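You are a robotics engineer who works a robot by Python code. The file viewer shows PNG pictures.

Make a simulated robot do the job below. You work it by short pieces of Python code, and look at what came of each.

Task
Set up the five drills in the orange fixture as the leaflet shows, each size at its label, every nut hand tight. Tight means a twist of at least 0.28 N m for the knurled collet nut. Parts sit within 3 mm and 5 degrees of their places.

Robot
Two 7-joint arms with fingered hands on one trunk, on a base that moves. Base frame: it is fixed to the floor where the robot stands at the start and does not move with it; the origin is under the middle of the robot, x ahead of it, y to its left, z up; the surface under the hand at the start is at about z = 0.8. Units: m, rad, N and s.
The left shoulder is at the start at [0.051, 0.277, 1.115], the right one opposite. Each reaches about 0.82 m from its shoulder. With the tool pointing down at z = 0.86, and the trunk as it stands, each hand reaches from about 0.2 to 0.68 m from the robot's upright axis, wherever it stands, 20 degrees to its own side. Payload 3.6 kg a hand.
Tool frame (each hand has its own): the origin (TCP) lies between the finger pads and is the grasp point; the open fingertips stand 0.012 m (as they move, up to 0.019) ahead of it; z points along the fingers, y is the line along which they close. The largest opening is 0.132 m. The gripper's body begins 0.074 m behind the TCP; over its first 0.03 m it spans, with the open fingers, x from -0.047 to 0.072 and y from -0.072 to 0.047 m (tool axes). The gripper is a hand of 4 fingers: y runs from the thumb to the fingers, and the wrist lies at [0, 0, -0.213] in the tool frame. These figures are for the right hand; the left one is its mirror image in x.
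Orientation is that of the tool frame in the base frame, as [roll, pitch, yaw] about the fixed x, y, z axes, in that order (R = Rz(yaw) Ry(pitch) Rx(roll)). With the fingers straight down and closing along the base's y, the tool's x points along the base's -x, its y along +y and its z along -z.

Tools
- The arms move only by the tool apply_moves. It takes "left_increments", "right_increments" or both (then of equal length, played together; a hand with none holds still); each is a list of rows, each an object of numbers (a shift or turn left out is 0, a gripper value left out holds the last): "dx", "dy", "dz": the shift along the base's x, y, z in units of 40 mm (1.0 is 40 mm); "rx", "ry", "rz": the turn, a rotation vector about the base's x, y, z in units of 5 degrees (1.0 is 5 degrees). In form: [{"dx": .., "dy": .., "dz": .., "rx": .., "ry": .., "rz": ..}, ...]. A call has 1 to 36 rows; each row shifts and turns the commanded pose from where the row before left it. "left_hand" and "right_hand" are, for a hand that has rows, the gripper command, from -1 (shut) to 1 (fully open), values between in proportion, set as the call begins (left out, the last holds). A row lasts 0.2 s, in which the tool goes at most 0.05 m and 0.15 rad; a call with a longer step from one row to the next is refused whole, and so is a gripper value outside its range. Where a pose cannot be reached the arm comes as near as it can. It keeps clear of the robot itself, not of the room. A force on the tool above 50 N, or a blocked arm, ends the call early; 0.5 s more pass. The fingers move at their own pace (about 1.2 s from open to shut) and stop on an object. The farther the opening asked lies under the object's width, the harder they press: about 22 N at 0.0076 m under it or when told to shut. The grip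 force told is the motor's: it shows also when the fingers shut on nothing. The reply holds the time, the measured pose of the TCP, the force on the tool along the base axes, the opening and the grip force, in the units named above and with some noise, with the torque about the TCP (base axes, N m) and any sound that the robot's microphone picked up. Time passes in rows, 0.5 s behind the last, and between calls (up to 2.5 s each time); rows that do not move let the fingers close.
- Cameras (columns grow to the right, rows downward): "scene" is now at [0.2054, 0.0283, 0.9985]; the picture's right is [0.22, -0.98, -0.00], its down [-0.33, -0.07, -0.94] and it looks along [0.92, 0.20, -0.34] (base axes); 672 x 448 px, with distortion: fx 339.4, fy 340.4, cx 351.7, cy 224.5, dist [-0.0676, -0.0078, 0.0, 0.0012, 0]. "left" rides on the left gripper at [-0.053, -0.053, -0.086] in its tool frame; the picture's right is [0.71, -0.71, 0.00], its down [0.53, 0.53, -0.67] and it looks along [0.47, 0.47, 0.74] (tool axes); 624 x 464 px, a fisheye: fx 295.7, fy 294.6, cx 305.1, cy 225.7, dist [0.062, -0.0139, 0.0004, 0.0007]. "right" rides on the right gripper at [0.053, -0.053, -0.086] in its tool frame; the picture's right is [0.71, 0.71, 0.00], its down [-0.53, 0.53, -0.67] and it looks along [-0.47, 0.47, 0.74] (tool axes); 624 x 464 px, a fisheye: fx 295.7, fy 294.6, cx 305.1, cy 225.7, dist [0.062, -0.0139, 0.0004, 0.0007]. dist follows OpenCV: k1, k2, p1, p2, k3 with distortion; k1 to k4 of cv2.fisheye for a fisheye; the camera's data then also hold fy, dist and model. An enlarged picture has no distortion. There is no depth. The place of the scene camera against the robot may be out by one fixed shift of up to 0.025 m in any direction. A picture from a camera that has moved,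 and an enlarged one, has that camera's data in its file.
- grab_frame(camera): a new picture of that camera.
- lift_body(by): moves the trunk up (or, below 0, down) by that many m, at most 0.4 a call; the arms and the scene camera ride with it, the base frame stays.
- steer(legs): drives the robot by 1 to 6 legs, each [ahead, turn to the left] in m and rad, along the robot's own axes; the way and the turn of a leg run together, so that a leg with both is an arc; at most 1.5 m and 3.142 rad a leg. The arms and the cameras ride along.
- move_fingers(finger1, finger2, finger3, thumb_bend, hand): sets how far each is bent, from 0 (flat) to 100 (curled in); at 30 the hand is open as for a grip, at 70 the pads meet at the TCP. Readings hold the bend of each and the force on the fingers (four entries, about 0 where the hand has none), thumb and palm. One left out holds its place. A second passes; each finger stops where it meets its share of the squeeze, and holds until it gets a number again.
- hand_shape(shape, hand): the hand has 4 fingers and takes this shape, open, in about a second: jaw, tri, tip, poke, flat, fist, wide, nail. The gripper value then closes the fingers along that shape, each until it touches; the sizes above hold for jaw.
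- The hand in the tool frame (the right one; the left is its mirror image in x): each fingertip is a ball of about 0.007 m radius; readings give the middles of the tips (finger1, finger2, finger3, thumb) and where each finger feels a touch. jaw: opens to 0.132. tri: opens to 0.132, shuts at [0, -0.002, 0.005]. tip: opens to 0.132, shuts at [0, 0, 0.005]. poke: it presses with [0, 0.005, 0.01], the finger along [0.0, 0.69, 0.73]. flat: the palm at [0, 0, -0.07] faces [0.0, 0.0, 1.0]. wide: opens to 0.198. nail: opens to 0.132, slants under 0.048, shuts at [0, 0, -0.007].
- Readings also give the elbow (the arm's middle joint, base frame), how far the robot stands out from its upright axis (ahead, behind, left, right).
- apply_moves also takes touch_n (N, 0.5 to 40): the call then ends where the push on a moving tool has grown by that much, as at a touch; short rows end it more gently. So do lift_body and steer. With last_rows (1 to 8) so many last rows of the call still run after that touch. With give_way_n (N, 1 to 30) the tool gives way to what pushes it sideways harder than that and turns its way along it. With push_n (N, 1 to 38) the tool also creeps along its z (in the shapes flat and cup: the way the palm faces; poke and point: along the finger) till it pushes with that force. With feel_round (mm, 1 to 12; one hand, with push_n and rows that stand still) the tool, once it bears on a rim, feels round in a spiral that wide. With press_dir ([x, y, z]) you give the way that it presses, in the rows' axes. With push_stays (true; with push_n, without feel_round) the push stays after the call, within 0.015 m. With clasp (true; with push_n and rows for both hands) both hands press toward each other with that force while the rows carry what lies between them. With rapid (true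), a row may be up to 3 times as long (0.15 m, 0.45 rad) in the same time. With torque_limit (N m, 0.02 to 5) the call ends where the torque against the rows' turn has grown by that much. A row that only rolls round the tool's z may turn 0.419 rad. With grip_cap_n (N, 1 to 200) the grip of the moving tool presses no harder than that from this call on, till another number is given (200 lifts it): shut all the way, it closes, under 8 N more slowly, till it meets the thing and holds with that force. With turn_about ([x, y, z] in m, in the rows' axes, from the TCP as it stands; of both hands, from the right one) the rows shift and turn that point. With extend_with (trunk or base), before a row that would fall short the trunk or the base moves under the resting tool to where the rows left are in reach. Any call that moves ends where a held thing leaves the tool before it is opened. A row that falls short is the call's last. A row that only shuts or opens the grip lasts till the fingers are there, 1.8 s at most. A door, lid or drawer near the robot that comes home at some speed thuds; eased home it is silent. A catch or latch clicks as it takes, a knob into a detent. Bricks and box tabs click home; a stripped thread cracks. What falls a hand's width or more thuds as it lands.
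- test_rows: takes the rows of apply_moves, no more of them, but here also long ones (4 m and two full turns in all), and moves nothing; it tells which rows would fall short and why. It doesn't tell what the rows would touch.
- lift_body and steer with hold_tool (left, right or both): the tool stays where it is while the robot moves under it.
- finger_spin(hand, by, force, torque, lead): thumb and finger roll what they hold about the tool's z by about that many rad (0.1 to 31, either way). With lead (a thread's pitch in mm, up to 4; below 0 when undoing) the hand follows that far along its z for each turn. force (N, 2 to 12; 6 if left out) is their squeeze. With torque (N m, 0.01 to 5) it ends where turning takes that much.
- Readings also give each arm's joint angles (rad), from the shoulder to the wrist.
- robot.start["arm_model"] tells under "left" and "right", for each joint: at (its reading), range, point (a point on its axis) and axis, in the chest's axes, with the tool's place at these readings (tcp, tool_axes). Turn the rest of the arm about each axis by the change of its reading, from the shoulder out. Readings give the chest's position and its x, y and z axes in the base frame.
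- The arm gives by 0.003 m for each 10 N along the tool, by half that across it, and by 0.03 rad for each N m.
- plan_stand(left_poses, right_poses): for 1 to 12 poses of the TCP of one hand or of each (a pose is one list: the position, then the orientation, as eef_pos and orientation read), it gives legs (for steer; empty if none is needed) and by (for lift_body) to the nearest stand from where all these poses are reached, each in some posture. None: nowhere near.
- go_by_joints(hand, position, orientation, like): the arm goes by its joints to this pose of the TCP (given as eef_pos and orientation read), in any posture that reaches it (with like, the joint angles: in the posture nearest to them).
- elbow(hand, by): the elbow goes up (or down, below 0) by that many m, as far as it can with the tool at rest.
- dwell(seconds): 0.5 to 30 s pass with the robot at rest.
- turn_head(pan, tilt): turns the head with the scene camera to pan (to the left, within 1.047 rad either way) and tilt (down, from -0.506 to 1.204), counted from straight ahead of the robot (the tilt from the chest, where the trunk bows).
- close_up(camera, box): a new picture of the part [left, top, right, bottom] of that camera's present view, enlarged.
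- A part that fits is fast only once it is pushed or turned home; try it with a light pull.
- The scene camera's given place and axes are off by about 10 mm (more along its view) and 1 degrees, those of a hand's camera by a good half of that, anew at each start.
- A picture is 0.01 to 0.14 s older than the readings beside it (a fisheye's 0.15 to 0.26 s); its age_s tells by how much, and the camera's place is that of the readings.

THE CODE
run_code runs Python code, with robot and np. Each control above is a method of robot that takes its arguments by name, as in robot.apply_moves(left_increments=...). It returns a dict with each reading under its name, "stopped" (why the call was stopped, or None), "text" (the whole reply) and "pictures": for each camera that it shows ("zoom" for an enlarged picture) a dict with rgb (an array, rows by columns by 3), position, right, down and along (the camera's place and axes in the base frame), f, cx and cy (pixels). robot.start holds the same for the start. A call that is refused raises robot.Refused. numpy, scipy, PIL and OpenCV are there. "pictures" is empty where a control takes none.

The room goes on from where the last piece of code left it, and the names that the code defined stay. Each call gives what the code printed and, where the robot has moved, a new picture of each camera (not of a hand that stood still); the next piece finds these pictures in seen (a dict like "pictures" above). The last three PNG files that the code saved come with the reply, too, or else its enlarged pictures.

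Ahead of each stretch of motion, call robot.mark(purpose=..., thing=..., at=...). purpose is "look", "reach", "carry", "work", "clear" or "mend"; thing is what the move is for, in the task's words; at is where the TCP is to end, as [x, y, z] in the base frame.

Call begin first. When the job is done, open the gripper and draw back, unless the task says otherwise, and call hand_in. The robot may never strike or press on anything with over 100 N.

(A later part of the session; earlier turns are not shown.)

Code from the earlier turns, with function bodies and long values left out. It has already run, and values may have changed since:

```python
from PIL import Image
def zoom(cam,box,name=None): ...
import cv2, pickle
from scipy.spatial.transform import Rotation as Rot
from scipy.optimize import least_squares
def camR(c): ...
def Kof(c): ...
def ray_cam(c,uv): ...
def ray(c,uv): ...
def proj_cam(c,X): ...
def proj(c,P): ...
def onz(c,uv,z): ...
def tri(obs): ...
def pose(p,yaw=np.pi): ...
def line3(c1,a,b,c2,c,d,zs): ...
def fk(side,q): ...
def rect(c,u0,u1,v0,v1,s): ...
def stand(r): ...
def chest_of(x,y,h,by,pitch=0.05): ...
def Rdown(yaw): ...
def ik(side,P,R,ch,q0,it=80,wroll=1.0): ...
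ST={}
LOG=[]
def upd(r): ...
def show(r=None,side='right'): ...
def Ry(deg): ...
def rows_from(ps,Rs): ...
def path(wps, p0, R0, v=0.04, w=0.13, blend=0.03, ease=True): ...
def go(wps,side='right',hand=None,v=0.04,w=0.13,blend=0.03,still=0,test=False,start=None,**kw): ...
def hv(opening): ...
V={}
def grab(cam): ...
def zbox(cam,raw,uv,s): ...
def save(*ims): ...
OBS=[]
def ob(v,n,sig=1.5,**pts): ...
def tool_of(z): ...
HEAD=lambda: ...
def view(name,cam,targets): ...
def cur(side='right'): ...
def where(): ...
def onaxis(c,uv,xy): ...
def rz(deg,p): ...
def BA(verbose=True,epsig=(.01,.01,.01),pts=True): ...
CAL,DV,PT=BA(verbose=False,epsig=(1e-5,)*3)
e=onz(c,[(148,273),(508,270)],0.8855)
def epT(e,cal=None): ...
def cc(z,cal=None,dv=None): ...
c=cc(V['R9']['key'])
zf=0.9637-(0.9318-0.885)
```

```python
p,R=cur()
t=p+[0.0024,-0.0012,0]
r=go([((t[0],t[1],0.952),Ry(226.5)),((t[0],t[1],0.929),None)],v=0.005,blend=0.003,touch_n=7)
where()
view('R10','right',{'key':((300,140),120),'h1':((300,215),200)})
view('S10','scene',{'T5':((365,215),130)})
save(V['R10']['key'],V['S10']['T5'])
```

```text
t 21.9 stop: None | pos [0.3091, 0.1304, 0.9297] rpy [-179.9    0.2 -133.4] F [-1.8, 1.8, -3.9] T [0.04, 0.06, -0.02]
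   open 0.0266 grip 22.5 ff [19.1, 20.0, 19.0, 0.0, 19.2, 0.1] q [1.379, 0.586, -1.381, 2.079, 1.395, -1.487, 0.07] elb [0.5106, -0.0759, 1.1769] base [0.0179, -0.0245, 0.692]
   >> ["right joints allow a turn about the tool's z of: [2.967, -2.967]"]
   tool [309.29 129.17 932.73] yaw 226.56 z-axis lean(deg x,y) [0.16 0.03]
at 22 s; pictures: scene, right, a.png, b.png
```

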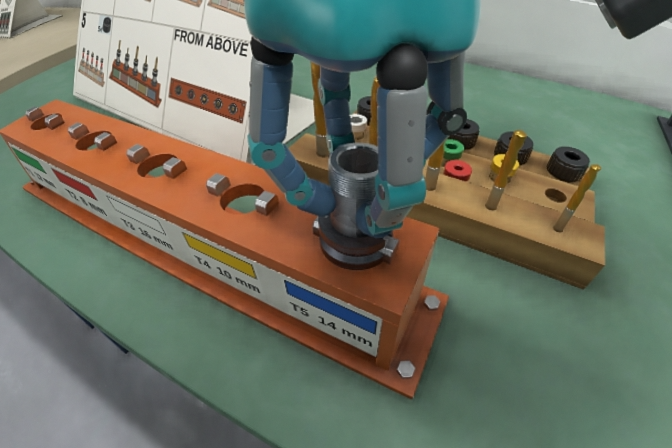

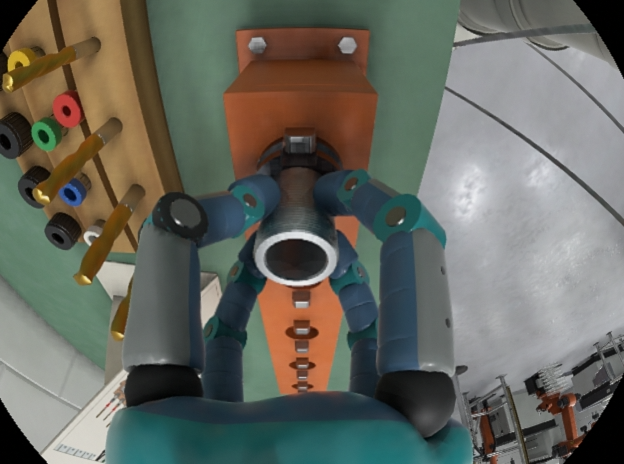

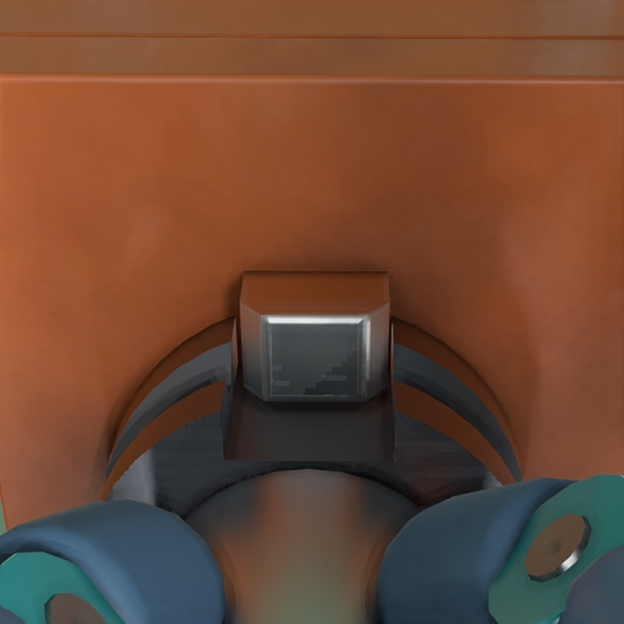

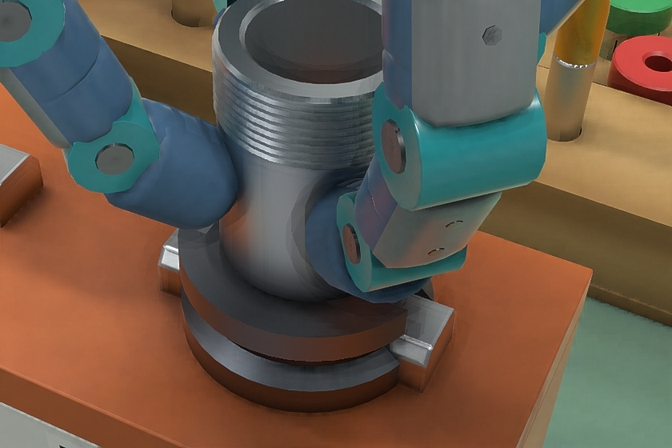

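```python
robot.mark(purpose='work',thing='first holder home in T5',at=[0.309,0.1295,0.931])
r=upd(robot.apply_moves(right_increments=[{'dz':-0.03},{'dz':-0.03},{'dz':-0.03},{'dz':-0.03}],touch_n=8)); show(r); where()
view('R11','right',{'key':((300,140),120),'h1':((300,215),200),'end':((300,75),170),'T432':((302,345),104),'stand':((70,150),150)})
```

```text
t 23.2 stop: stopped in row 4 (right hand): the force on the tool changed by as much as was asked; the commanded pose now lies on the row's line, as far along as the tool got | pos [0.3092, 0.1308, 0.9293] rpy [-179.8    0.2 -133.4] F [-1.5, 1.4, -2.7] T [0.03, 0.03, -0.03]
   open 0.0268 grip 21.9 ff [20.5, 21.5, 19.7, 0.0, 20.6, 0.0] q [1.379, 0.585, -1.382, 2.075, 1.396, -1.487, 0.068] elb [0.5103, -0.0759, 1.1731] base [0.0179, -0.0245, 0.692]
   >> ["right joints allow a turn about the tool's z of: [2.967, -2.967]", "stopped in row 4 (right hand): the force on the tool changed by as much as was asked; the commanded pose now lies on the row's line, as far along as the tool got"]
   tool [309.33 129.48 932.35] yaw 226.56 z-axis lean(deg x,y) [ 0.19 -0.03]
at 23 s; pictures: scene, 177_zoom.png, 178_zoom.png, 179_zoom.png
```

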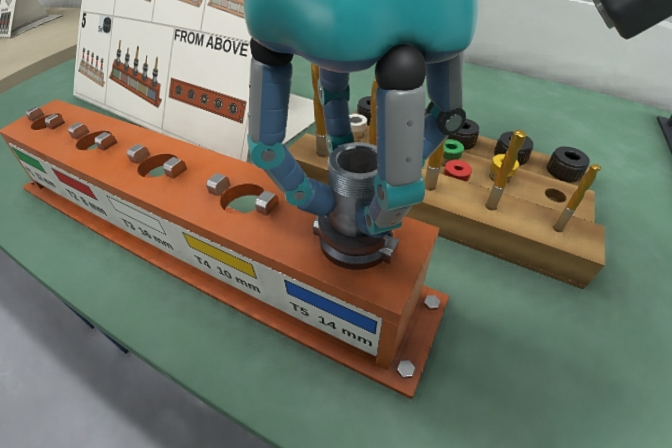

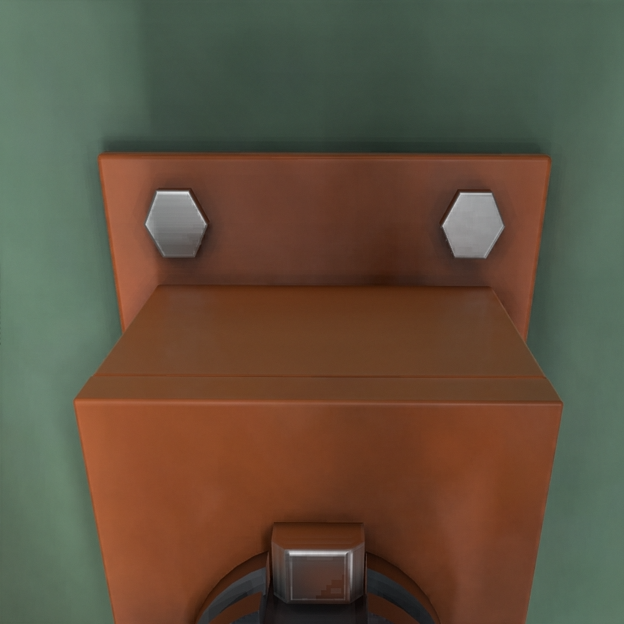

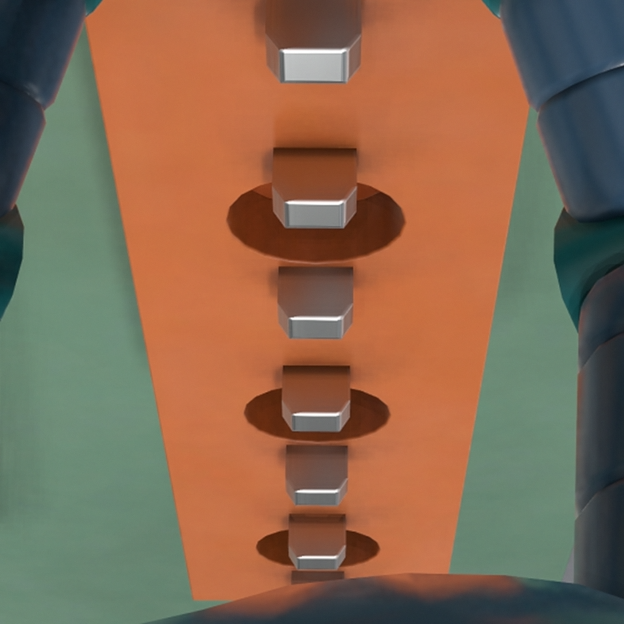

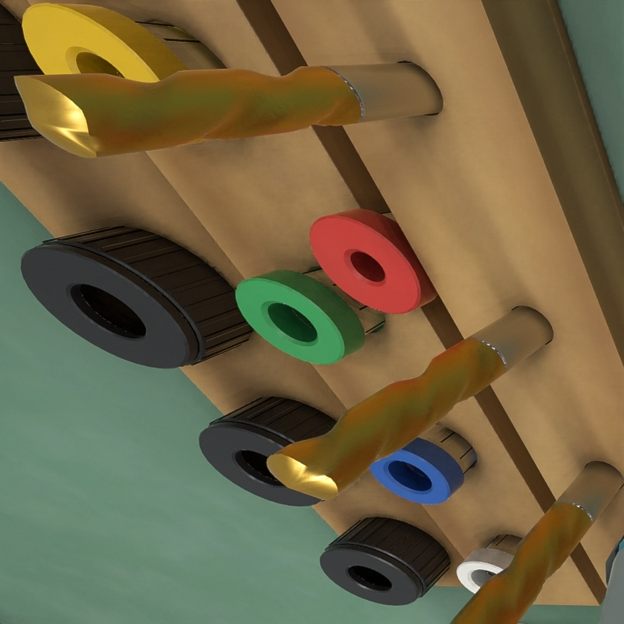

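```python
SEAT={5:cur()[0].copy()}
def tiny(): Image.fromarray(np.zeros((8,8,3),np.uint8)).save('t.png')
def go(wps,side='right',hand=None,v=0.04,w=0.13,blend=0.03,still=0,lead=0,test=False,start=None,quiet=False,**kw):
    p0,R0=start if start is not None else cur(side)
    ps,Rs=path(wps,p0,R0,v,w,blend); rows=[{'dx':0.0}]*lead+rows_from(ps,Rs)+[{'dx':0.0}]*still
    a={side+'_increments':rows}
    if test:
        t=robot.test_rows(**a); print(len(rows),'rows:',t['text'].split('\n')[0]); return t
    if hand is not None: a[side+'_hand']=float(hand)
    r=upd(robot.apply_moves(**a,**kw))
    if not quiet: show(r,side)
    return r
def show(r=None,side='right'):
    s=ST
    print('t',s.get('time_s'),'| pos',s[side+'_eef_pos'],'F',s[side+'_contact_force'],'T',s[side+'_ft_torque'],'open',s[side+'_opening'],'grip',s[side+'_grip_force'],'ff',s[side+'_finger forces'])
    print('   q',s[side+'_joint angles'],'elb',s[side+'_elbow'],'base',s['robot x, y, heading'],'chest z',s['chest position'][2])
    if r is not None:
        known=('time_s','left_','right_','trunk travel','robot x','stands out','chest ','head pan','right joints allow')
        ex=[l for l in r['text'].split('\n') if not l.startswith(known)]
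        if ex: print('   >>',ex)
p,R=cur(); h=PT['h2']
robot.mark(purpose='clear',thing='first holder',at=[p[0],p[1],0.99])
r=go([((p[0],p[1],0.975),None)],hand=hv(0.056),lead=2,v=0.03,blend=0.008)
robot.mark(purpose='reach',thing='second holder',at=[h[0],h[1],0.932])
p,R=cur()
view('R12','right',{'h':((300,165),130)})
wp=[((p[0]+0.02,p[1]-0.025,1.0),None),((h[0],h[1],1.0),Ry(138.2)),((h[0],h[1],0.932),None)]
t=go(wp,test=True,blend=0.02)
save(V['R12']['h'])
```

```text
t 26.8 | pos [0.3093, 0.1298, 0.9709] F [0.0, -0.6, -0.8] T [-0.01, 0.01, 0.02] open 0.0566 grip 0.1 ff [0.1, 0.0, 0.1, 0.0, 0.0, 0.1]
   q [1.44, 0.614, -1.309, 2.105, 1.496, -1.536, 0.077] elb [0.5138, -0.077, 1.197] base [0.0179, -0.0245, 0.692] chest z 1.1962
16 rows: every row is in reach
at 27 s; pictures: scene, right, a.png
```

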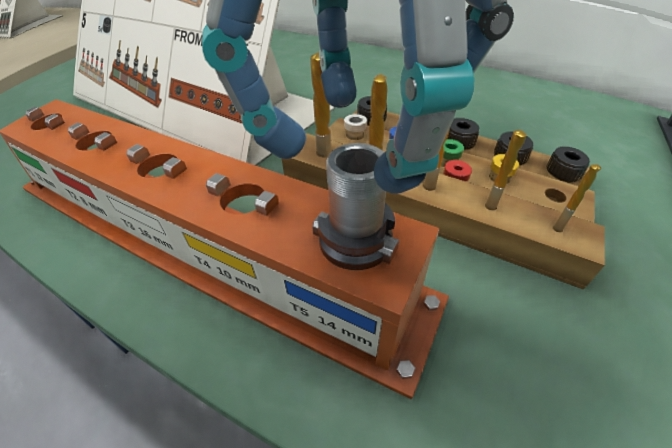

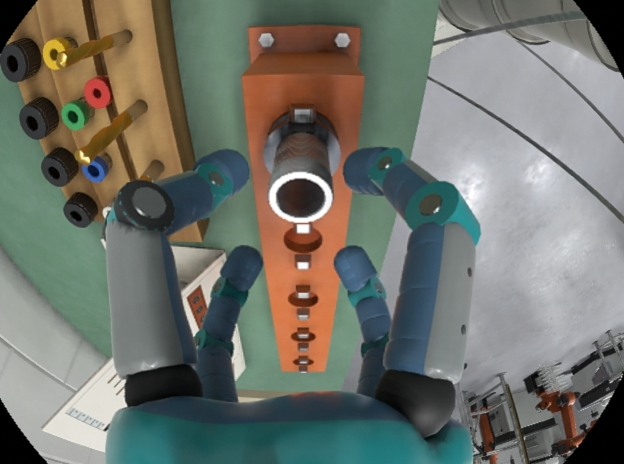

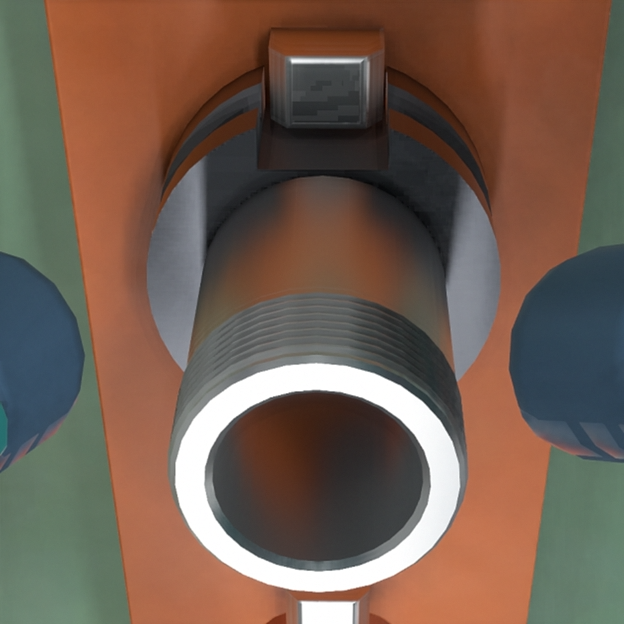

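```python
r=go(wp,blend=0.02); where()
view('R13','right',{'h':((300,215),200),'rack':((300,70),140),'stand':((545,110),150)})
save(V['R13']['h'])
```

```text
t 30.4 | pos [0.5863, -0.213, 0.9311] F [-0.3, 0.7, 0.5] T [0.0, 0.01, -0.01] open 0.0566 grip 0.2 ff [0.0, 0.1, 0.0, 0.0, 0.0, 0.1]
   q [0.866, 1.857, -1.269, 2.058, 1.646, -1.063, 0.272] elb [0.4444, -0.4278, 1.2829] base [0.0179, -0.0245, 0.692] chest z 1.1962
   tool [ 585.33 -215.09  932.16] yaw 138.25 z-axis lean(deg x,y) [0.27 0.1 ]
at 30 s; pictures: scene, right, a.png
```

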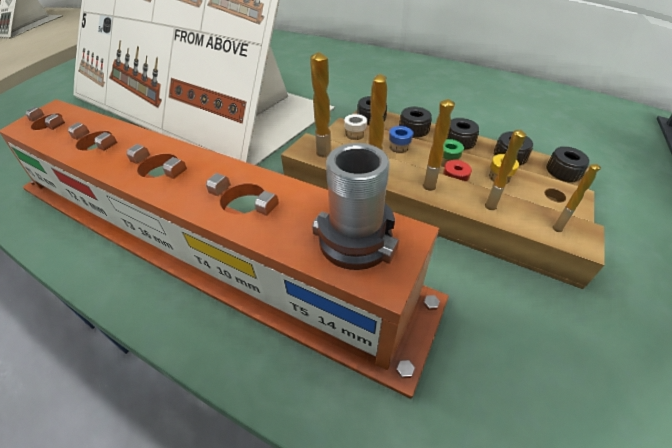

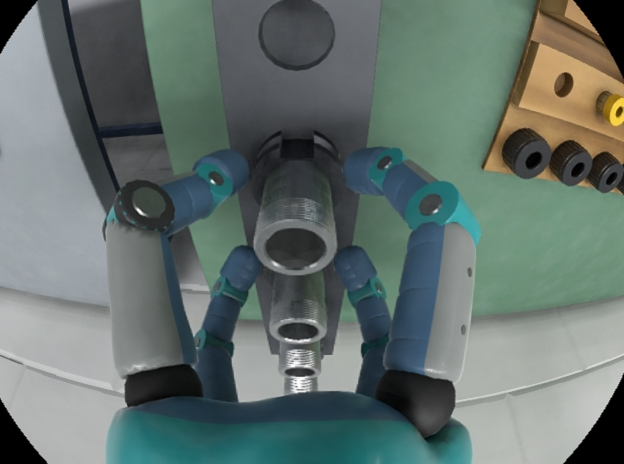

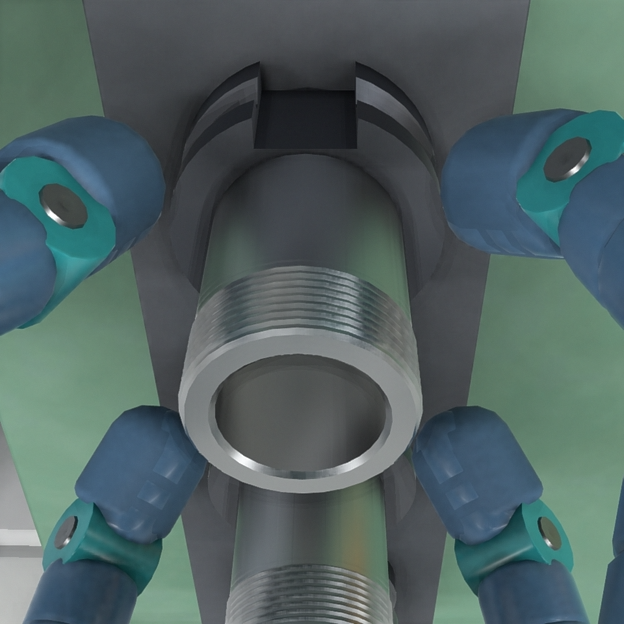

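```python
for v,n,pts in (('R5','h1',[(76,0),(540,0),(172,440),(426,440)]),('R13','h',[(82,0),(529,0),(179,410),(423,410)])):
    c=cc(V[v][n]); print(v,c['position'],c['f'],c['cx'],c['cy'])
    e=onz(c,pts[:2],0.885); print(' rack width',np.linalg.norm(e[0]-e[1]),e.mean(0))
    e=onz(c,pts[2:],0.9465); print(' nose',np.linalg.norm(e[0]-e[1]),e.mean(0))
c=cc(V['R13']['raw'])
for n,uv in dict(ehole=(564,85),n5=(533,158),n4=(577,169),yellow=(618,109)).items(): print(n,proj(c,PT[n])[0],uv)
print(proj(c,[*PT['h1'][:2],0.885]))
print(ST['chest position'],ST['chest axes'])
cp,cR=np.array(ST['chest position']),np.array(ST['chest axes']).T
for L in LOG:
    if 'right_joint angles' in L:
        p,R,_,_=fk('right',L['right_joint angles']); cp,cR=np.array(L['chest position']),np.array(L['chest axes']).T
        print(L['time_s'],(np.array(L['right_eef_pos'])-(cp+cR@p))*1000,L['chest position'],L['chest axes'][2])
save(V['R13']['rack'],V['R13']['stand'])
```

```text
R5 [ 0.4341 -0.2195  1.0209] 856.8 328.9 347.4
 rack width 0.0726268537530739 [ 0.4839 -0.2206  0.885 ]
 nose 0.03298369176254 [ 0.5178 -0.2191  0.9465]
R13 [ 0.5018 -0.2158  1.0207] 856.8 328.9 347.4
 rack width 0.0699873436602656 [ 0.5524 -0.2169  0.885 ]
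 nose 0.030692640561071672 [ 0.5804 -0.215   0.9465]
ehole [566.97    85.2588] (564, 85)
n5 [535.927  161.8701] (533, 158)
n4 [580.3362 170.8213] (577, 169)
yellow [622.4079 113.0015] (618, 109)
[[295.4876  35.7126]]
[0.0225, -0.0224, 1.1962] [[0.7703, 0.6375, -0.0157], [-0.6376, 0.7703, 0.0001], [0.0121, 0.01, 0.9999]]
0.0 [ 1.1535  1.2684 -2.5147] [0.0114, -0.0001, 1.0977] [0.0502, 0.0, 0.9987]
5.3 [ 2.1267 -0.2367 -0.9586] [0.0034, 0.0016, 1.1974] [0.0157, 0.0001, 0.9999]
7.4 [ 0.0638 -0.4465 -2.2516] [0.004, 0.0009, 1.1988] [0.0153, 0.0, 0.9999]
9.4 [ 0.5191 -1.2251 -1.7218] [0.0042, 0.0009, 1.1988] [0.0155, 0.0, 0.9999]
11.1 [ 0.1635 -0.5573 -2.3283] [0.0043, 0.0008, 1.1988] [0.0156, -0.0001, 0.9999]
13.9 [ 0.0737 -0.8758 -1.1966] [0.0047, 0.0002, 1.1959] [0.0163, 0.0, 0.9999]
16.8 [ 1.3997 -0.1276 -0.8418] [0.0233, -0.0216, 1.1955] [0.0126, 0.0104, 0.9999]
18.1 [ 0.197   0.3173 -1.1247] [0.0233, -0.0216, 1.1955] [0.0126, 0.0104, 0.9999]
19.6 [ 0.2462 -0.0503 -1.442 ] [0.0232, -0.0216, 1.1955] [0.0126, 0.0104, 0.9999]
21.9 [ 1.4746  0.5836 -2.2517] [0.023, -0.0215, 1.1955] [0.0124, 0.0105, 0.9999]
23.2 [ 1.5977  1.0246 -2.9365] [0.0224, -0.022, 1.1962] [0.0121, 0.0103, 0.9999]
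26.8 [ 1.4137  1.7946 -2.0424] [0.0227, -0.0221, 1.1962] [0.0124, 0.0102, 0.9999]
30.4 [ 2.0991  1.0333 -1.4549] [0.0225, -0.0224, 1.1962] [0.0121, 0.01, 0.9999]
at 30 s; pictures: a.png, b.png
```

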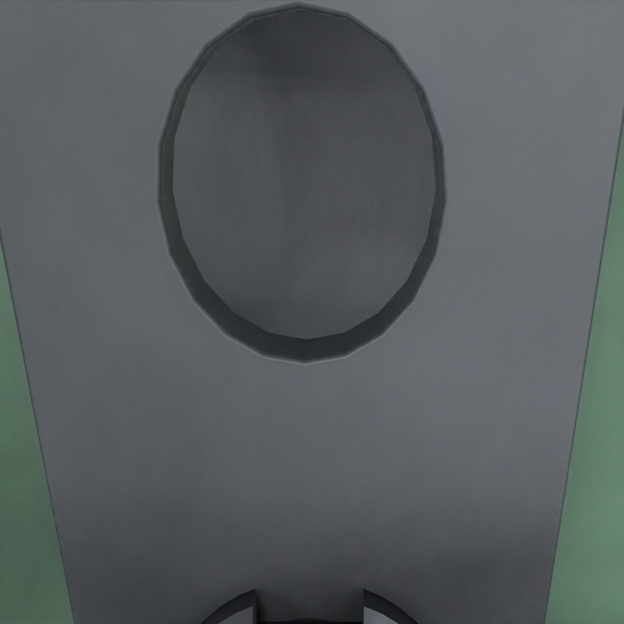

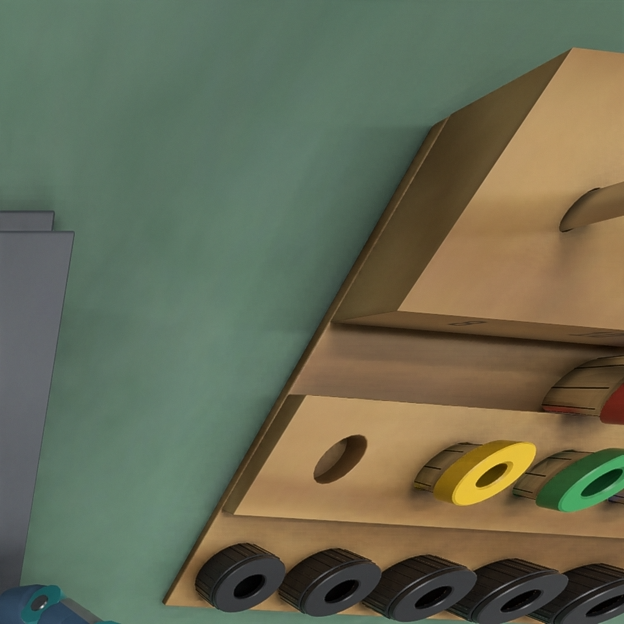

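```python
from scipy.ndimage import map_coordinates, gaussian_filter, gaussian_filter1d
def prep(z):
    if '_f' not in z: z['_f']=gaussian_filter(z['rgb'].astype(np.float32),(0.8,0.8,0))
    return z['_f']
def edges(z,uv,nn,w,score=None,thr=2.5,tan=(-2,0,2)):
    im=prep(z); s=np.arange(-w-1.5,w+1.51,0.5); tt=np.c_[-nn[:,1],nn[:,0]]; prof=0
    for t in tan:
        X=uv[:,None,:]+s[None,:,None]*nn[:,None,:]+t*tt[:,None,:]
        prof=prof+np.stack([map_coordinates(im[...,k],[X[...,1],X[...,0]],order=1,mode='nearest') for k in range(3)],-1)/len(tan)
    g=np.gradient(prof,0.5,axis=1)
    G=np.linalg.norm(g,axis=2)/1.7 if score is None else score(prof,g)
    Gw=G*np.exp(-0.5*(s/(0.9*w))**2); Gw[:,:3]=-1;Gw[:,-3:]=-1
    i=Gw.argmax(1); a=np.arange(len(i)); y0,y1,y2=G[a,i-1],G[a,i],G[a,i+1]
    den=y0-2*y1+y2; off=np.where(den<-1e-6,0.5*(y0-y2)/np.minimum(den,-1e-6),0).clip(-1,1)
    d=s[i]+0.5*off; H,W=im.shape[:2]
    ok=(y1>thr)&(uv[:,0]>2)&(uv[:,0]<W-3)&(uv[:,1]>2)&(uv[:,1]<H-3)
    return uv+d[:,None]*nn,ok
def unit(v): v=np.array(v,float); return v/np.linalg.norm(v)
def circ(c,C,ax,r,arcs=((0,360),),step=6):
    # angles: 0 = the side nearest the camera
    ax=unit(ax); e1=c['position']-C; e1=unit(e1-ax*(e1@ax)); e2=np.cross(ax,e1)
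    th=np.radians(np.concatenate([np.arange(a,b,step) for a,b in arcs]))
    return C+r*(np.outer(np.cos(th),e1)+np.outer(np.sin(th),e2)),np.outer(-np.sin(th),e1)+np.outer(np.cos(th),e2)
def cyl(c,C,ax,r,s0,s1,n=12,sides=(1,-1),r1=None):
    ax=unit(ax); d=c['position']-C; d=d-ax*(d@ax); D=np.linalg.norm(d); e1=d/D; e2=np.cross(ax,e1); P=[];T=[]
    for sd in sides:
        for k,s in enumerate(np.linspace(s0,s1,n)):
            rr=r if r1 is None else r+(r1-r)*k/(n-1)
            ca=rr/D; P.append(C+ax*s+rr*(ca*e1+sd*np.sqrt(1-ca*ca)*e2)); T.append(ax*sd)
    return np.array(P),np.array(T)
def normals(c,P,T):
    uv=proj(c,P); t=proj(c,P+1e-4*T)-uv; t/=np.linalg.norm(t,axis=1)[:,None]; return uv,np.c_[t[:,1],-t[:,0]]
def fit(x0,sig,prims,ws=(10,6,3,2),draw=None,verbose=True,crop=None):
    # prims: (zoom, f(x,cam)->(P,T)[, score[, camfun(x)]])
    x=np.array(x0,float); x0=x.copy(); sig=np.array(sig,float); cams=[cc(p[0]) for p in prims]
    def cam(i,x): return prims[i][3](x,cams[i]) if len(prims[i])>3 else cams[i]
    for w in ws:
        E=[]
        for i,p in enumerate(prims):
            c=cam(i,x); uv,nn=normals(c,*p[1](x,c)); e,ok=edges(p[0],uv,nn,w,p[2] if len(p)>2 else None); E.append((e,nn,ok))
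        def f(x):
            o=[]
            for i,(p,(e,nn,ok)) in enumerate(zip(prims,E)):
                c=cam(i,x); o.append((((proj(c,p[1](x,c)[0])-e)*nn).sum(1))[ok])
            return np.r_[np.concatenate(o),(x-x0)/sig]
        s=least_squares(f,x,loss='cauchy',f_scale=max(0.7,w/4),x_scale=np.minimum(sig,1e-3),max_nfev=25); x=s.x
    res=s.fun[:-len(x)]
    if verbose: print('   fit: n',len(res),'of',sum(len(e[2]) for e in E),'med',np.round(np.median(np.abs(res)),2),'inl',np.round((np.abs(res)<1).mean(),2))
    if draw:
        ims={}
        for i,(p,(e,nn,ok)) in enumerate(zip(prims,E)):
            im=ims.setdefault(id(p[0]),p[0]['rgb'].copy()); c=cam(i,x)
            for u in proj(c,p[1](x,c)[0]): cv2.circle(im,(int(u[0]*16),int(u[1]*16)),20,(255,0,255),-1,cv2.LINE_AA,4)
        for n,im in zip(draw,ims.values()): Image.fromarray(im).save(n+'.png')
    return x
ZU=np.array([0,0,1.])
# the holder's flat top ring, seen well in R12
z=V['R12']['h']; c=cc(z); C0=onz(c,(318,470),0.9465); print(C0)
x=fit([*C0,0.012,0],[.01,.01,.01,.002,1e-6],[(z,lambda x,c:circ(c,x[:3],ZU,0.0152)),(z,lambda x,c:circ(c,x[:3],ZU,x[3]))],ws=(8,4,2),draw='a')
print(x); p,R=tool_of(z); print(p)
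```

```text
[0.3078 0.1298 0.9465]
   fit: n 120 of 120 med 0.84 inl 0.55
[0.3078 0.1278 0.9508 0.011  0.    ]
[0.3094 0.1284 0.9722]
at 30 s; pictures: a.png
```

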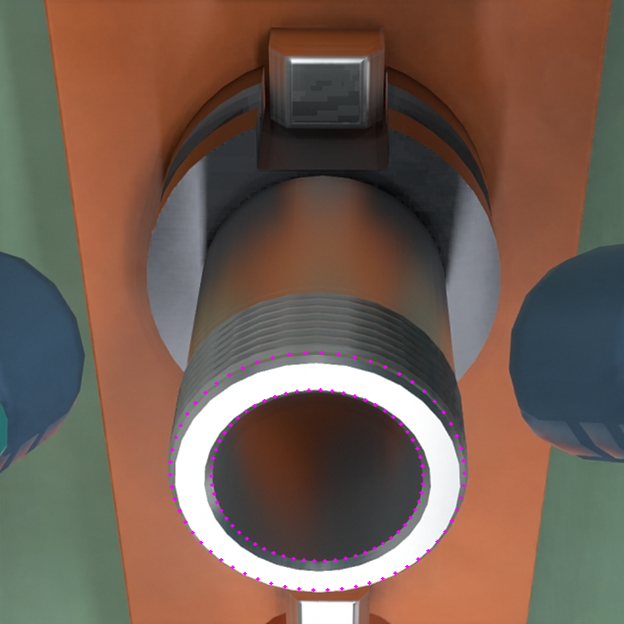

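```python
def up(prof,g): return g.mean(2)       # brighter along the normal
def dn(prof,g): return -g.mean(2)
z=V['R12']['h']; c=cc(z)
uv,nn=normals(c,*circ(c,C0,ZU,0.015)); print('normal outward?',((uv-proj(c,C0))*nn).sum(1).mean())
OUT=np.sign(((uv-proj(c,C0))*nn).sum(1).mean())
bright_in,bright_out=(dn,up) if OUT>0 else (up,dn)
res={}
for v,n,uv0,zz in (('R12','h',(318,474),0.9465),('R11','h1',(305,445),0.9465),('R9','h1',(305,445),0.978)):
    z=V[v][n]; c=cc(z); C0=onz(c,uv0,zz)
    x=fit([*C0,0.0155,0.0125],[.01,.01,1e-6,.002,.002],[(z,lambda x,c:circ(c,x[:3],ZU,x[3]),bright_in),(z,lambda x,c:circ(c,x[:3],ZU,x[4]),bright_out)],ws=(14,8,4,2),draw={'R12':'a','R11':'b','R9':'c'}[v])
    print(v,x*1000,x[3]/x[4],c['position']*1000); res[v]=(x,c['position'])
(xa,pa),(xb,pb)=res['R12'],res['R11']
ka=(pa[2]-xa[2])/xa[3]; kb=(pb[2]-xb[2])/xb[3]; r=(pa[2]-pb[2])/(ka-kb); print('r',r,'z',pa[2]-ka*r)
```

```text
normal outward? -125.92835386184588
   fit: n 120 of 120 med 0.15 inl 1.0
R12 [307.8378 131.8353 946.5     15.3295  12.1695] 1.2596702891629992 [ 306.9542   45.4051 1061.2777]
   fit: n 120 of 120 med 0.27 inl 1.0
R11 [308.7795 133.465  946.5     15.7858  12.5243] 1.260417893909906 [ 307.1635   46.4008 1021.2783]
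   fit: n 119 of 120 med 0.31 inl 0.99
R9 [306.1034 132.9855 978.      15.622   12.3906] 1.2607943427367228 [ 304.9694   47.0219 1053.0455]
r 0.014543593828006747 z 0.9523845317438158
at 30 s; pictures: a.png, b.png, c.png
```

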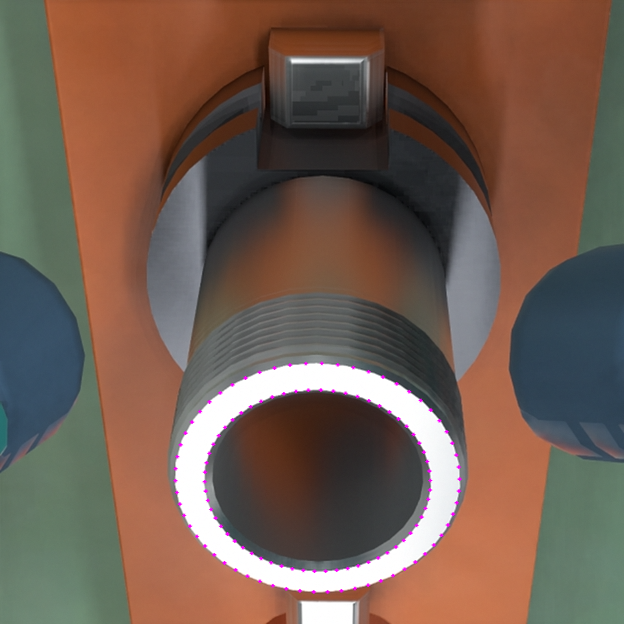

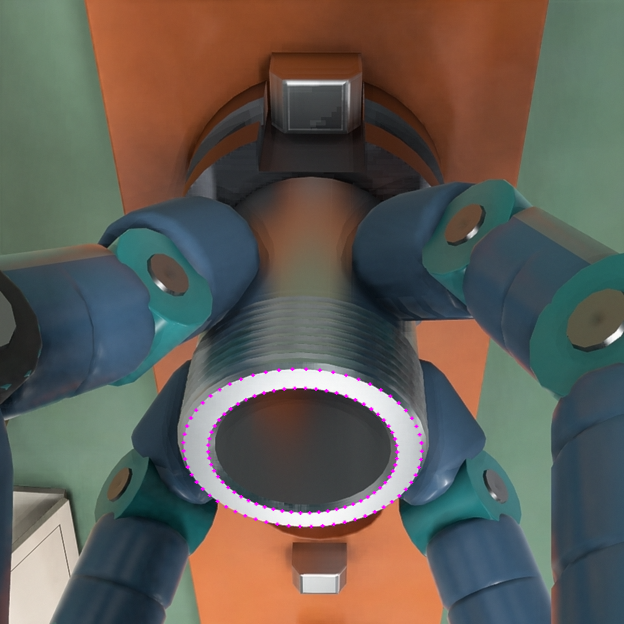

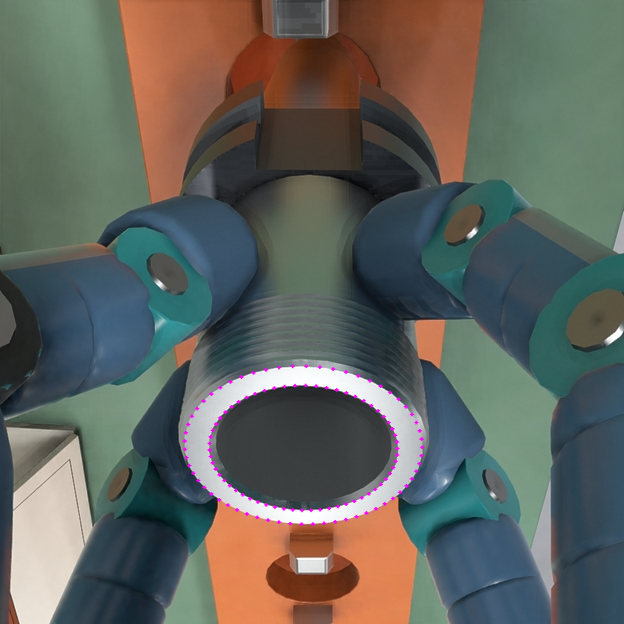

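```python
RF=0.01505
def ring(z,uv0=None,dist=None,C0=None,draw=None,ws=(16,8,4,2)):
    c=cc(z)
    if C0 is None: C0=c['position']+ray(c,uv0)[0]*dist
    best=None
    x=fit(C0,[.01]*3,[(z,lambda x,c:circ(c,x[:3],ZU,RF,arcs=((-100,100),)),bright_in),(z,lambda x,c:circ(c,x[:3],ZU,RF,arcs=((100,260),))),(z,lambda x,c:circ(c,x[:3],ZU,RF/1.26,arcs=((-75,75),)),bright_out)],ws=ws,draw=draw)
    return x
for v,n,uv,d in (('R6','h1',(304,440),0.111),('R11','h1',(305,445),0.109),('R13','h',(301,412),0.114)):
    z=V[v][n]; x=ring(z,uv,d,draw='a' if v=='R13' else None); p,R=tool_of(z); print(v,x*1000,'rel',(x-p)*1000,'tool',R.T@(x-p)*1000)
```

```text
fit: n 65 of 86 med 0.16 inl 0.97
R6 [ 516.5097 -219.6952  948.2316] rel [-0.4167  0.5197 16.4234] tool [  0.6933   0.0841 -16.422 ]
   fit: n 85 of 86 med 0.31 inl 1.0
R11 [308.719  129.4075 949.9917] rel [-0.6159 -0.0699 17.6397] tool [  0.4418   0.3506 -17.6416]
   fit: n 60 of 86 med 0.33 inl 0.8
R13 [ 581.0313 -215.0624  947.2452] rel [-4.3015  0.0296 15.0874] tool [  3.1944  -2.7751 -15.1072]
at 30 s; pictures: a.png
```

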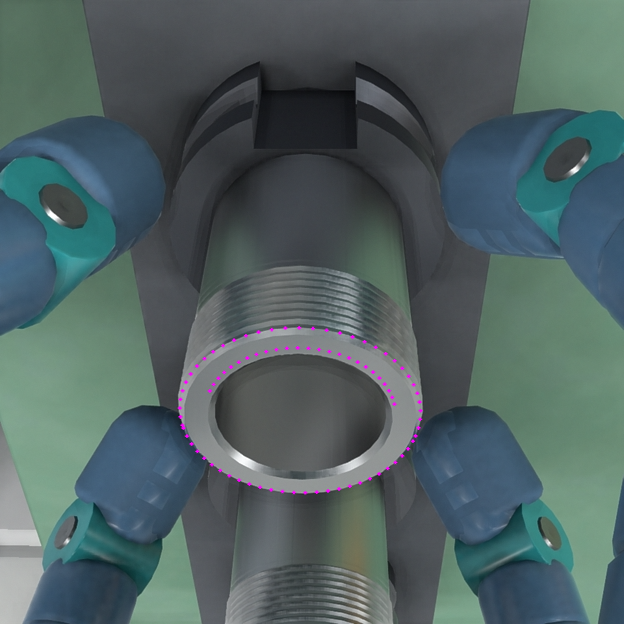

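```python
RT=0.01585
def ringprims(z,f=lambda x:x[:3]):
    return [(z,lambda x,c:circ(c,f(x),ZU,RF/1.26,arcs=((-66,67),),step=4),bright_out),(z,lambda x,c:circ(c,f(x),ZU,RF,arcs=((140,221),),step=4)),
            (z,lambda x,c:cyl(c,f(x),ZU,RT,-0.0012,-0.004,n=8))]
def ring(z,uv0=None,dist=None,C0=None,draw=None,ws=(14,8,4,2)):
    c=cc(z)
    if C0 is None: C0=c['position']+ray(c,uv0)[0]*dist
    return fit(C0,[.01]*3,ringprims(z),ws=ws,draw=draw)
for v,n,uv,d in (('R6','h1',(304,440),0.111),('R11','h1',(305,445),0.109),('R12','h',(318,474),0.141),('R13','h',(301,412),0.114)):
    z=V[v][n]; x=ring(z,uv,d,draw='a' if v=='R13' else None); p,R=tool_of(z); print(v,x*1000,'rel',(x-p)*1000,'tool',R.T@(x-p)*1000)
```

```text
fit: n 71 of 71 med 0.23 inl 0.77
R6 [ 516.4503 -219.6813  948.275 ] rel [-0.4761  0.5336 16.4668] tool [  0.7468   0.0546 -16.4653]
   fit: n 71 of 71 med 0.29 inl 0.89
R11 [308.7862 129.2626 950.1336] rel [-0.5487 -0.2148 17.7816] tool [  0.5005   0.2018 -17.7832]
   fit: n 71 of 71 med 0.21 inl 0.77
R12 [307.7953 130.2556 948.5945] rel [ -1.5972   1.8905 -23.6551] tool [-0.2063  2.5956 23.6412]
   fit: n 71 of 71 med 0.23 inl 0.86
R13 [ 584.0195 -215.038   945.0385] rel [-1.3133  0.054  12.8807] tool [  0.9862  -0.7771 -12.8866]
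at 30 s; pictures: a.png
```

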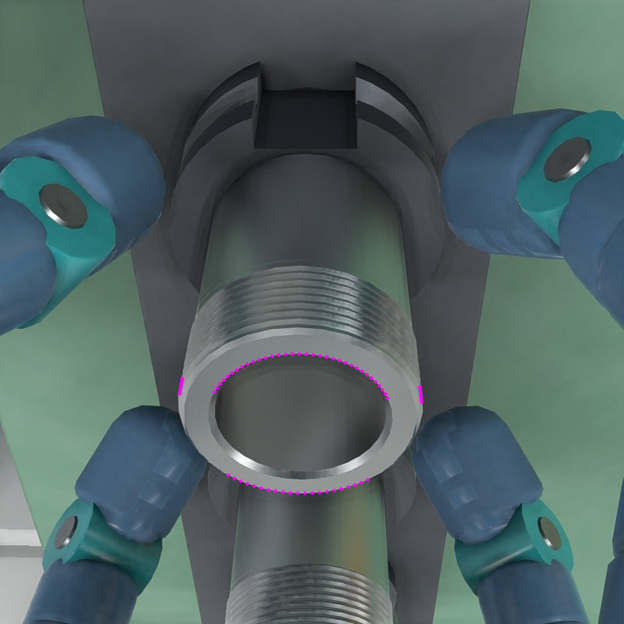

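```python
def shift(d,n=1): return [dict(dx=d[0]/0.04/n,dy=d[1]/0.04/n,dz=d[2]/0.04/n) for _ in range(n)]
r=upd(robot.apply_moves(right_increments=shift([-0.0008,-0.0003,-0.003])+[{'dx':0.0}]*3,right_hand=-1)); show(r); print(ST['right_fingertips'])
p,R=where()
view('R14','right',{'h':((300,215),200)})
if ST['right_grip_force']>15 and ST['right_opening']>0.024:
    T=np.array([0.306,0.220])
    robot.mark(purpose='carry',thing='second holder to T4',at=[T[0],T[1],0.932])
    wp=[((p[0],p[1],1.075),None),((T[0],T[1],1.08),Ry(226.5)),((T[0],T[1],0.968),None)]
    r=go(wp,blend=0.02,v=0.038); where()
    view('R15','right',{'key':((300,130),120),'h':((300,215),200),'T5':((300,60),120),'T321':((302,335),104),'stand':((90,90),170)})
    view('S15','scene',{'T4':((*T,0.91),130)})
    save(V['R15']['key'],V['S15']['T4'])
```

```text
t 31.7 | pos [0.5852, -0.2136, 0.9288] F [0.1, 1.1, -0.4] T [0.01, -0.03, 0.0] open 0.0308 grip 0.0 ff [0.0, 1.0, 0.0, 0.0, 0.4, 0.0]
   q [0.86, 1.855, -1.272, 2.063, 1.637, -1.056, 0.278] elb [0.4443, -0.4307, 1.2775] base [0.0179, -0.0245, 0.692] chest z 1.1962
[[0.0229, 0.0001, 0.0057], [-0.0008, 0.0216, 0.0047], [-0.0231, 0.0, 0.0054], [0.0, -0.021, 0.0048]]
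   tool [ 583.54 -215.86  930.45] yaw 138.21 z-axis lean(deg x,y) [0.34 0.1 ]
at 32 s; pictures: scene, right, 202_zoom.png
```

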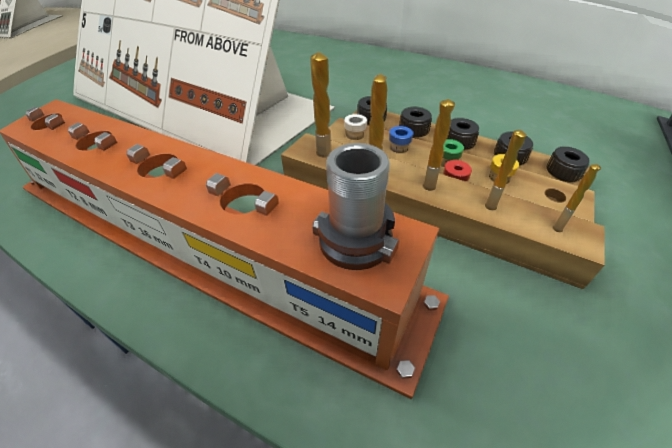

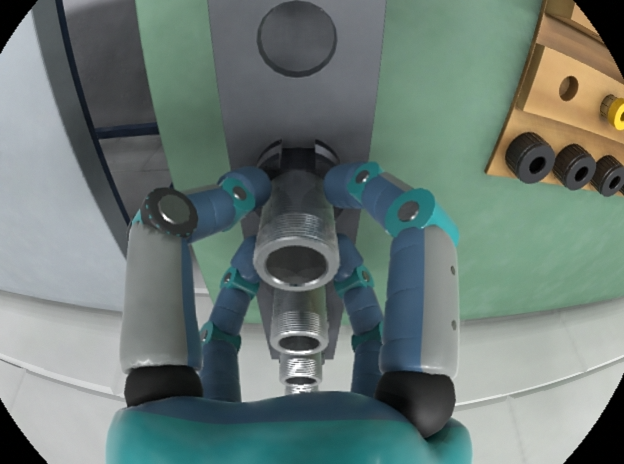

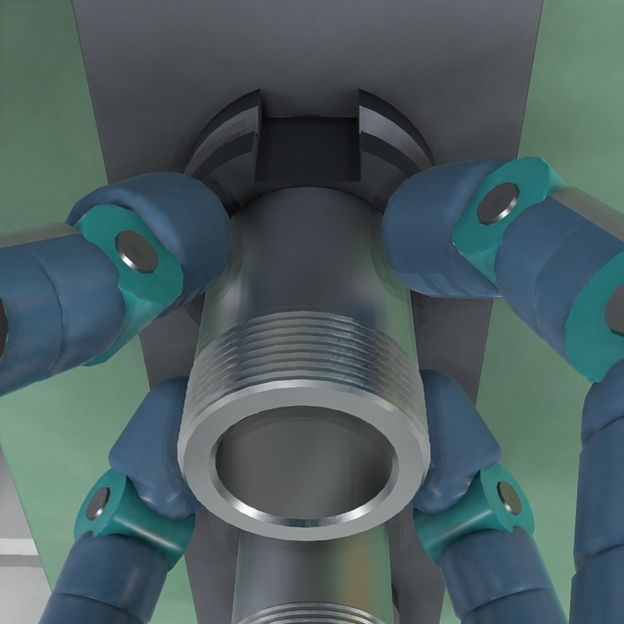

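```python
view('R14','right',{'h':((300,215),200),'rack':((300,70),140),'stand':((560,130),130)})
z=V['R14']['h']; x=ring(z,(304,455),0.11,draw='a'); p,R=tool_of(z); print(x*1000,'rel',(x-p)*1000,p*1000)
OBS[:]=[o for o in OBS if o[0]!='R5']
CAL,DV,PT=BA(epsig=(1e-5,)*3)
print(); x=ring(z,(304,455),0.11); print(x*1000,'rel',(x-p)*1000)
for v,n,uv,d in (('R6','h1',(304,440),0.111),('R11','h1',(305,445),0.109),('R4','rack',(314,544),0.16)):
    z=V[v][n]; x=ring(z,uv,d); p,R=tool_of(z); print(v,x*1000,'rel',(x-p)*1000)
```

```text
fit: n 47 of 71 med 0.6 inl 0.6
[ 583.09   -215.1538  948.0807] rel [-0.4528  0.7073 17.6297] [ 583.5428 -215.8611  930.451 ]
rms 0.637662901954684 cost 67.65845334837636
right [ 4.1495 -3.1826 -7.6273 -3.08   -2.653  -3.247 ]
left [-4.4948  0.9809 -2.6931  1.3146 -6.1267 -1.4748]
scene [-6.1057 16.5749  6.7328 -6.1353 10.2653 -3.256 ]
shift [  5.7016 -14.4022  21.415 ]
ep {0: array([0., 0., 0.]), 1: array([-0.,  0.,  0.])}
sd right [0.6354 0.9548 0.8024 2.1515 2.1223 1.8675] sd ep [0.01 0.01 0.01]
  out ('R4', 'stand', 'white') [-0.962  -3.3393]
  out ('S0', 'raw', 'n1') [-2.8767 -0.0798]
  out ('S4', 'hand', 'tip3') [-7.4609  0.7558]
T1 [0.2973 0.4936 0.8851]; T2 [0.2992 0.4032 0.8858]; T3 [0.3019 0.3133 0.8863]; T4 [0.3044 0.2218 0.8857]; T5 [0.3068 0.1313 0.8851]; b1 [0.3389 0.0758 0.8084]; b2 [0.2785 0.0747 0.8074]; blue [0.5188 0.179  0.8392]; ehole [ 0.5199 -0.0015  0.8172]; fbc [0.3541 0.066  0.8003]; ftA [0.344  0.0876 0.8851]; ftB [0.2723 0.0861 0.8842]; green [0.5191 0.1187 0.8395]; h1 [ 0.5178 -0.2197  0.946 ]; h2 [ 0.5861 -0.2154  0.946 ]; h3 [ 0.6547 -0.2113  0.9464]; h4 [ 0.7227 -0.2077  0.9462]; h5 [ 0.792  -0.2039  0.9455]; k5l [0.3074 0.1541 0.8946]; k5r [0.308  0.1093 0.8953]; n1 [0.5878 0.2505 0.8294]; n2 [0.5882 0.1837 0.83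  ]; n3 [0.5905 0.1211 0.8289]; n4 [0.5887 0.0537 0.8302]; n5 [ 0.5902 -0.0111  0.8291]; rbl [ 0.4483 -0.178   0.8035]; rbr [ 0.4533 -0.2677  0.8032]; red [0.4835 0.1014 0.8391]; rfl [ 0.8341 -0.1651  0.8836]; rtl [ 0.4707 -0.1857  0.8844]; rtr [ 0.4751 -0.2577  0.8833]; stud8 [0.3297 0.1049 0.9308]; white [0.5189 0.2399 0.839 ]; yellow [0.52   0.0587 0.839 ]; 
   fit: n 48 of 71 med 0.63 inl 0.58
[ 583.6599 -215.1591  948.7249] rel [ 0.1171  0.702  18.274 ]
   fit: n 71 of 71 med 0.23 inl 0.77
R6 [ 517.0701 -219.6862  948.8554] rel [ 0.1437  0.5287 17.0472]
   fit: n 71 of 71 med 0.26 inl 0.89
R11 [308.8135 129.9076 950.6915] rel [-0.5214  0.4303 18.3395]
   fit: n 71 of 71 med 0.22 inl 1.0
R4 [ 516.344  -219.4745  950.3531] rel [ -9.366    0.5551 -51.4471]
at 32 s; pictures: a.png
```

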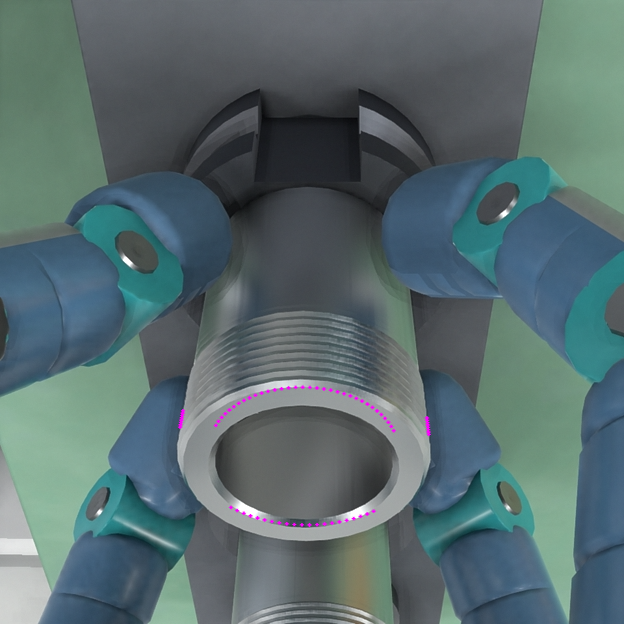

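```python
r=upd(robot.apply_moves(right_increments=[{'dx':0.0}],right_hand=-1)); show(r); print(ST['right_fingertips'])
p,R=where()
if ST['right_grip_force']>15 and ST['right_opening']>0.024:
    T=np.array([0.306,0.2205])
    robot.mark(purpose='carry',thing='second holder to T4',at=[T[0],T[1],0.932])
    wp=[((p[0],p[1],1.075),None),((T[0],T[1],1.08),Ry(226.5)),((T[0],T[1],0.966),None)]
    r=go(wp,blend=0.02,v=0.038,still=2); where()
    view('R15','right',{'key':((300,130),120),'h':((300,215),200),'T5':((300,60),120),'T321':((302,335),104),'stand':((90,90),170)})
    view('S15','scene',{'T4':((*T,0.91),130)})
    save(V['R15']['key'],V['S15']['T4'])
```

```text
t 32.4 | pos [0.5851, -0.2136, 0.9284] F [0.8, 0.7, 0.2] T [-0.04, 0.02, 0.0] open 0.0275 grip 16.2 ff [14.2, 14.6, 13.7, 0.1, 14.3, 0.0]
   q [0.86, 1.855, -1.272, 2.063, 1.637, -1.054, 0.279] elb [0.4443, -0.4307, 1.2775] base [0.0179, -0.0245, 0.692] chest z 1.1962
[[0.0193, 0.0009, 0.004], [0.0007, 0.0185, 0.005], [-0.0189, -0.0002, 0.0037], [0.0004, -0.0192, 0.0051]]
   tool [ 583.39 -215.76  930.1 ] yaw 138.21 z-axis lean(deg x,y) [0.3  0.09]
t 37.4 | pos [0.3044, 0.2236, 0.9641] F [0.1, -1.6, -6.1] T [-0.02, 0.02, -0.02] open 0.0276 grip 21.8 ff [17.4, 20.3, 17.8, 0.0, 19.4, 0.0]
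   q [1.508, 0.387, -1.316, 1.702, 1.513, -1.524, -0.084] elb [0.4713, -0.0148, 1.1937] base [0.0179, -0.0245, 0.692] chest z 1.1915
   tool [305.11 223.34 964.29] yaw 226.08 z-axis lean(deg x,y) [-0.05  0.07]
at 37 s; pictures: scene, right, a.png, b.png
```

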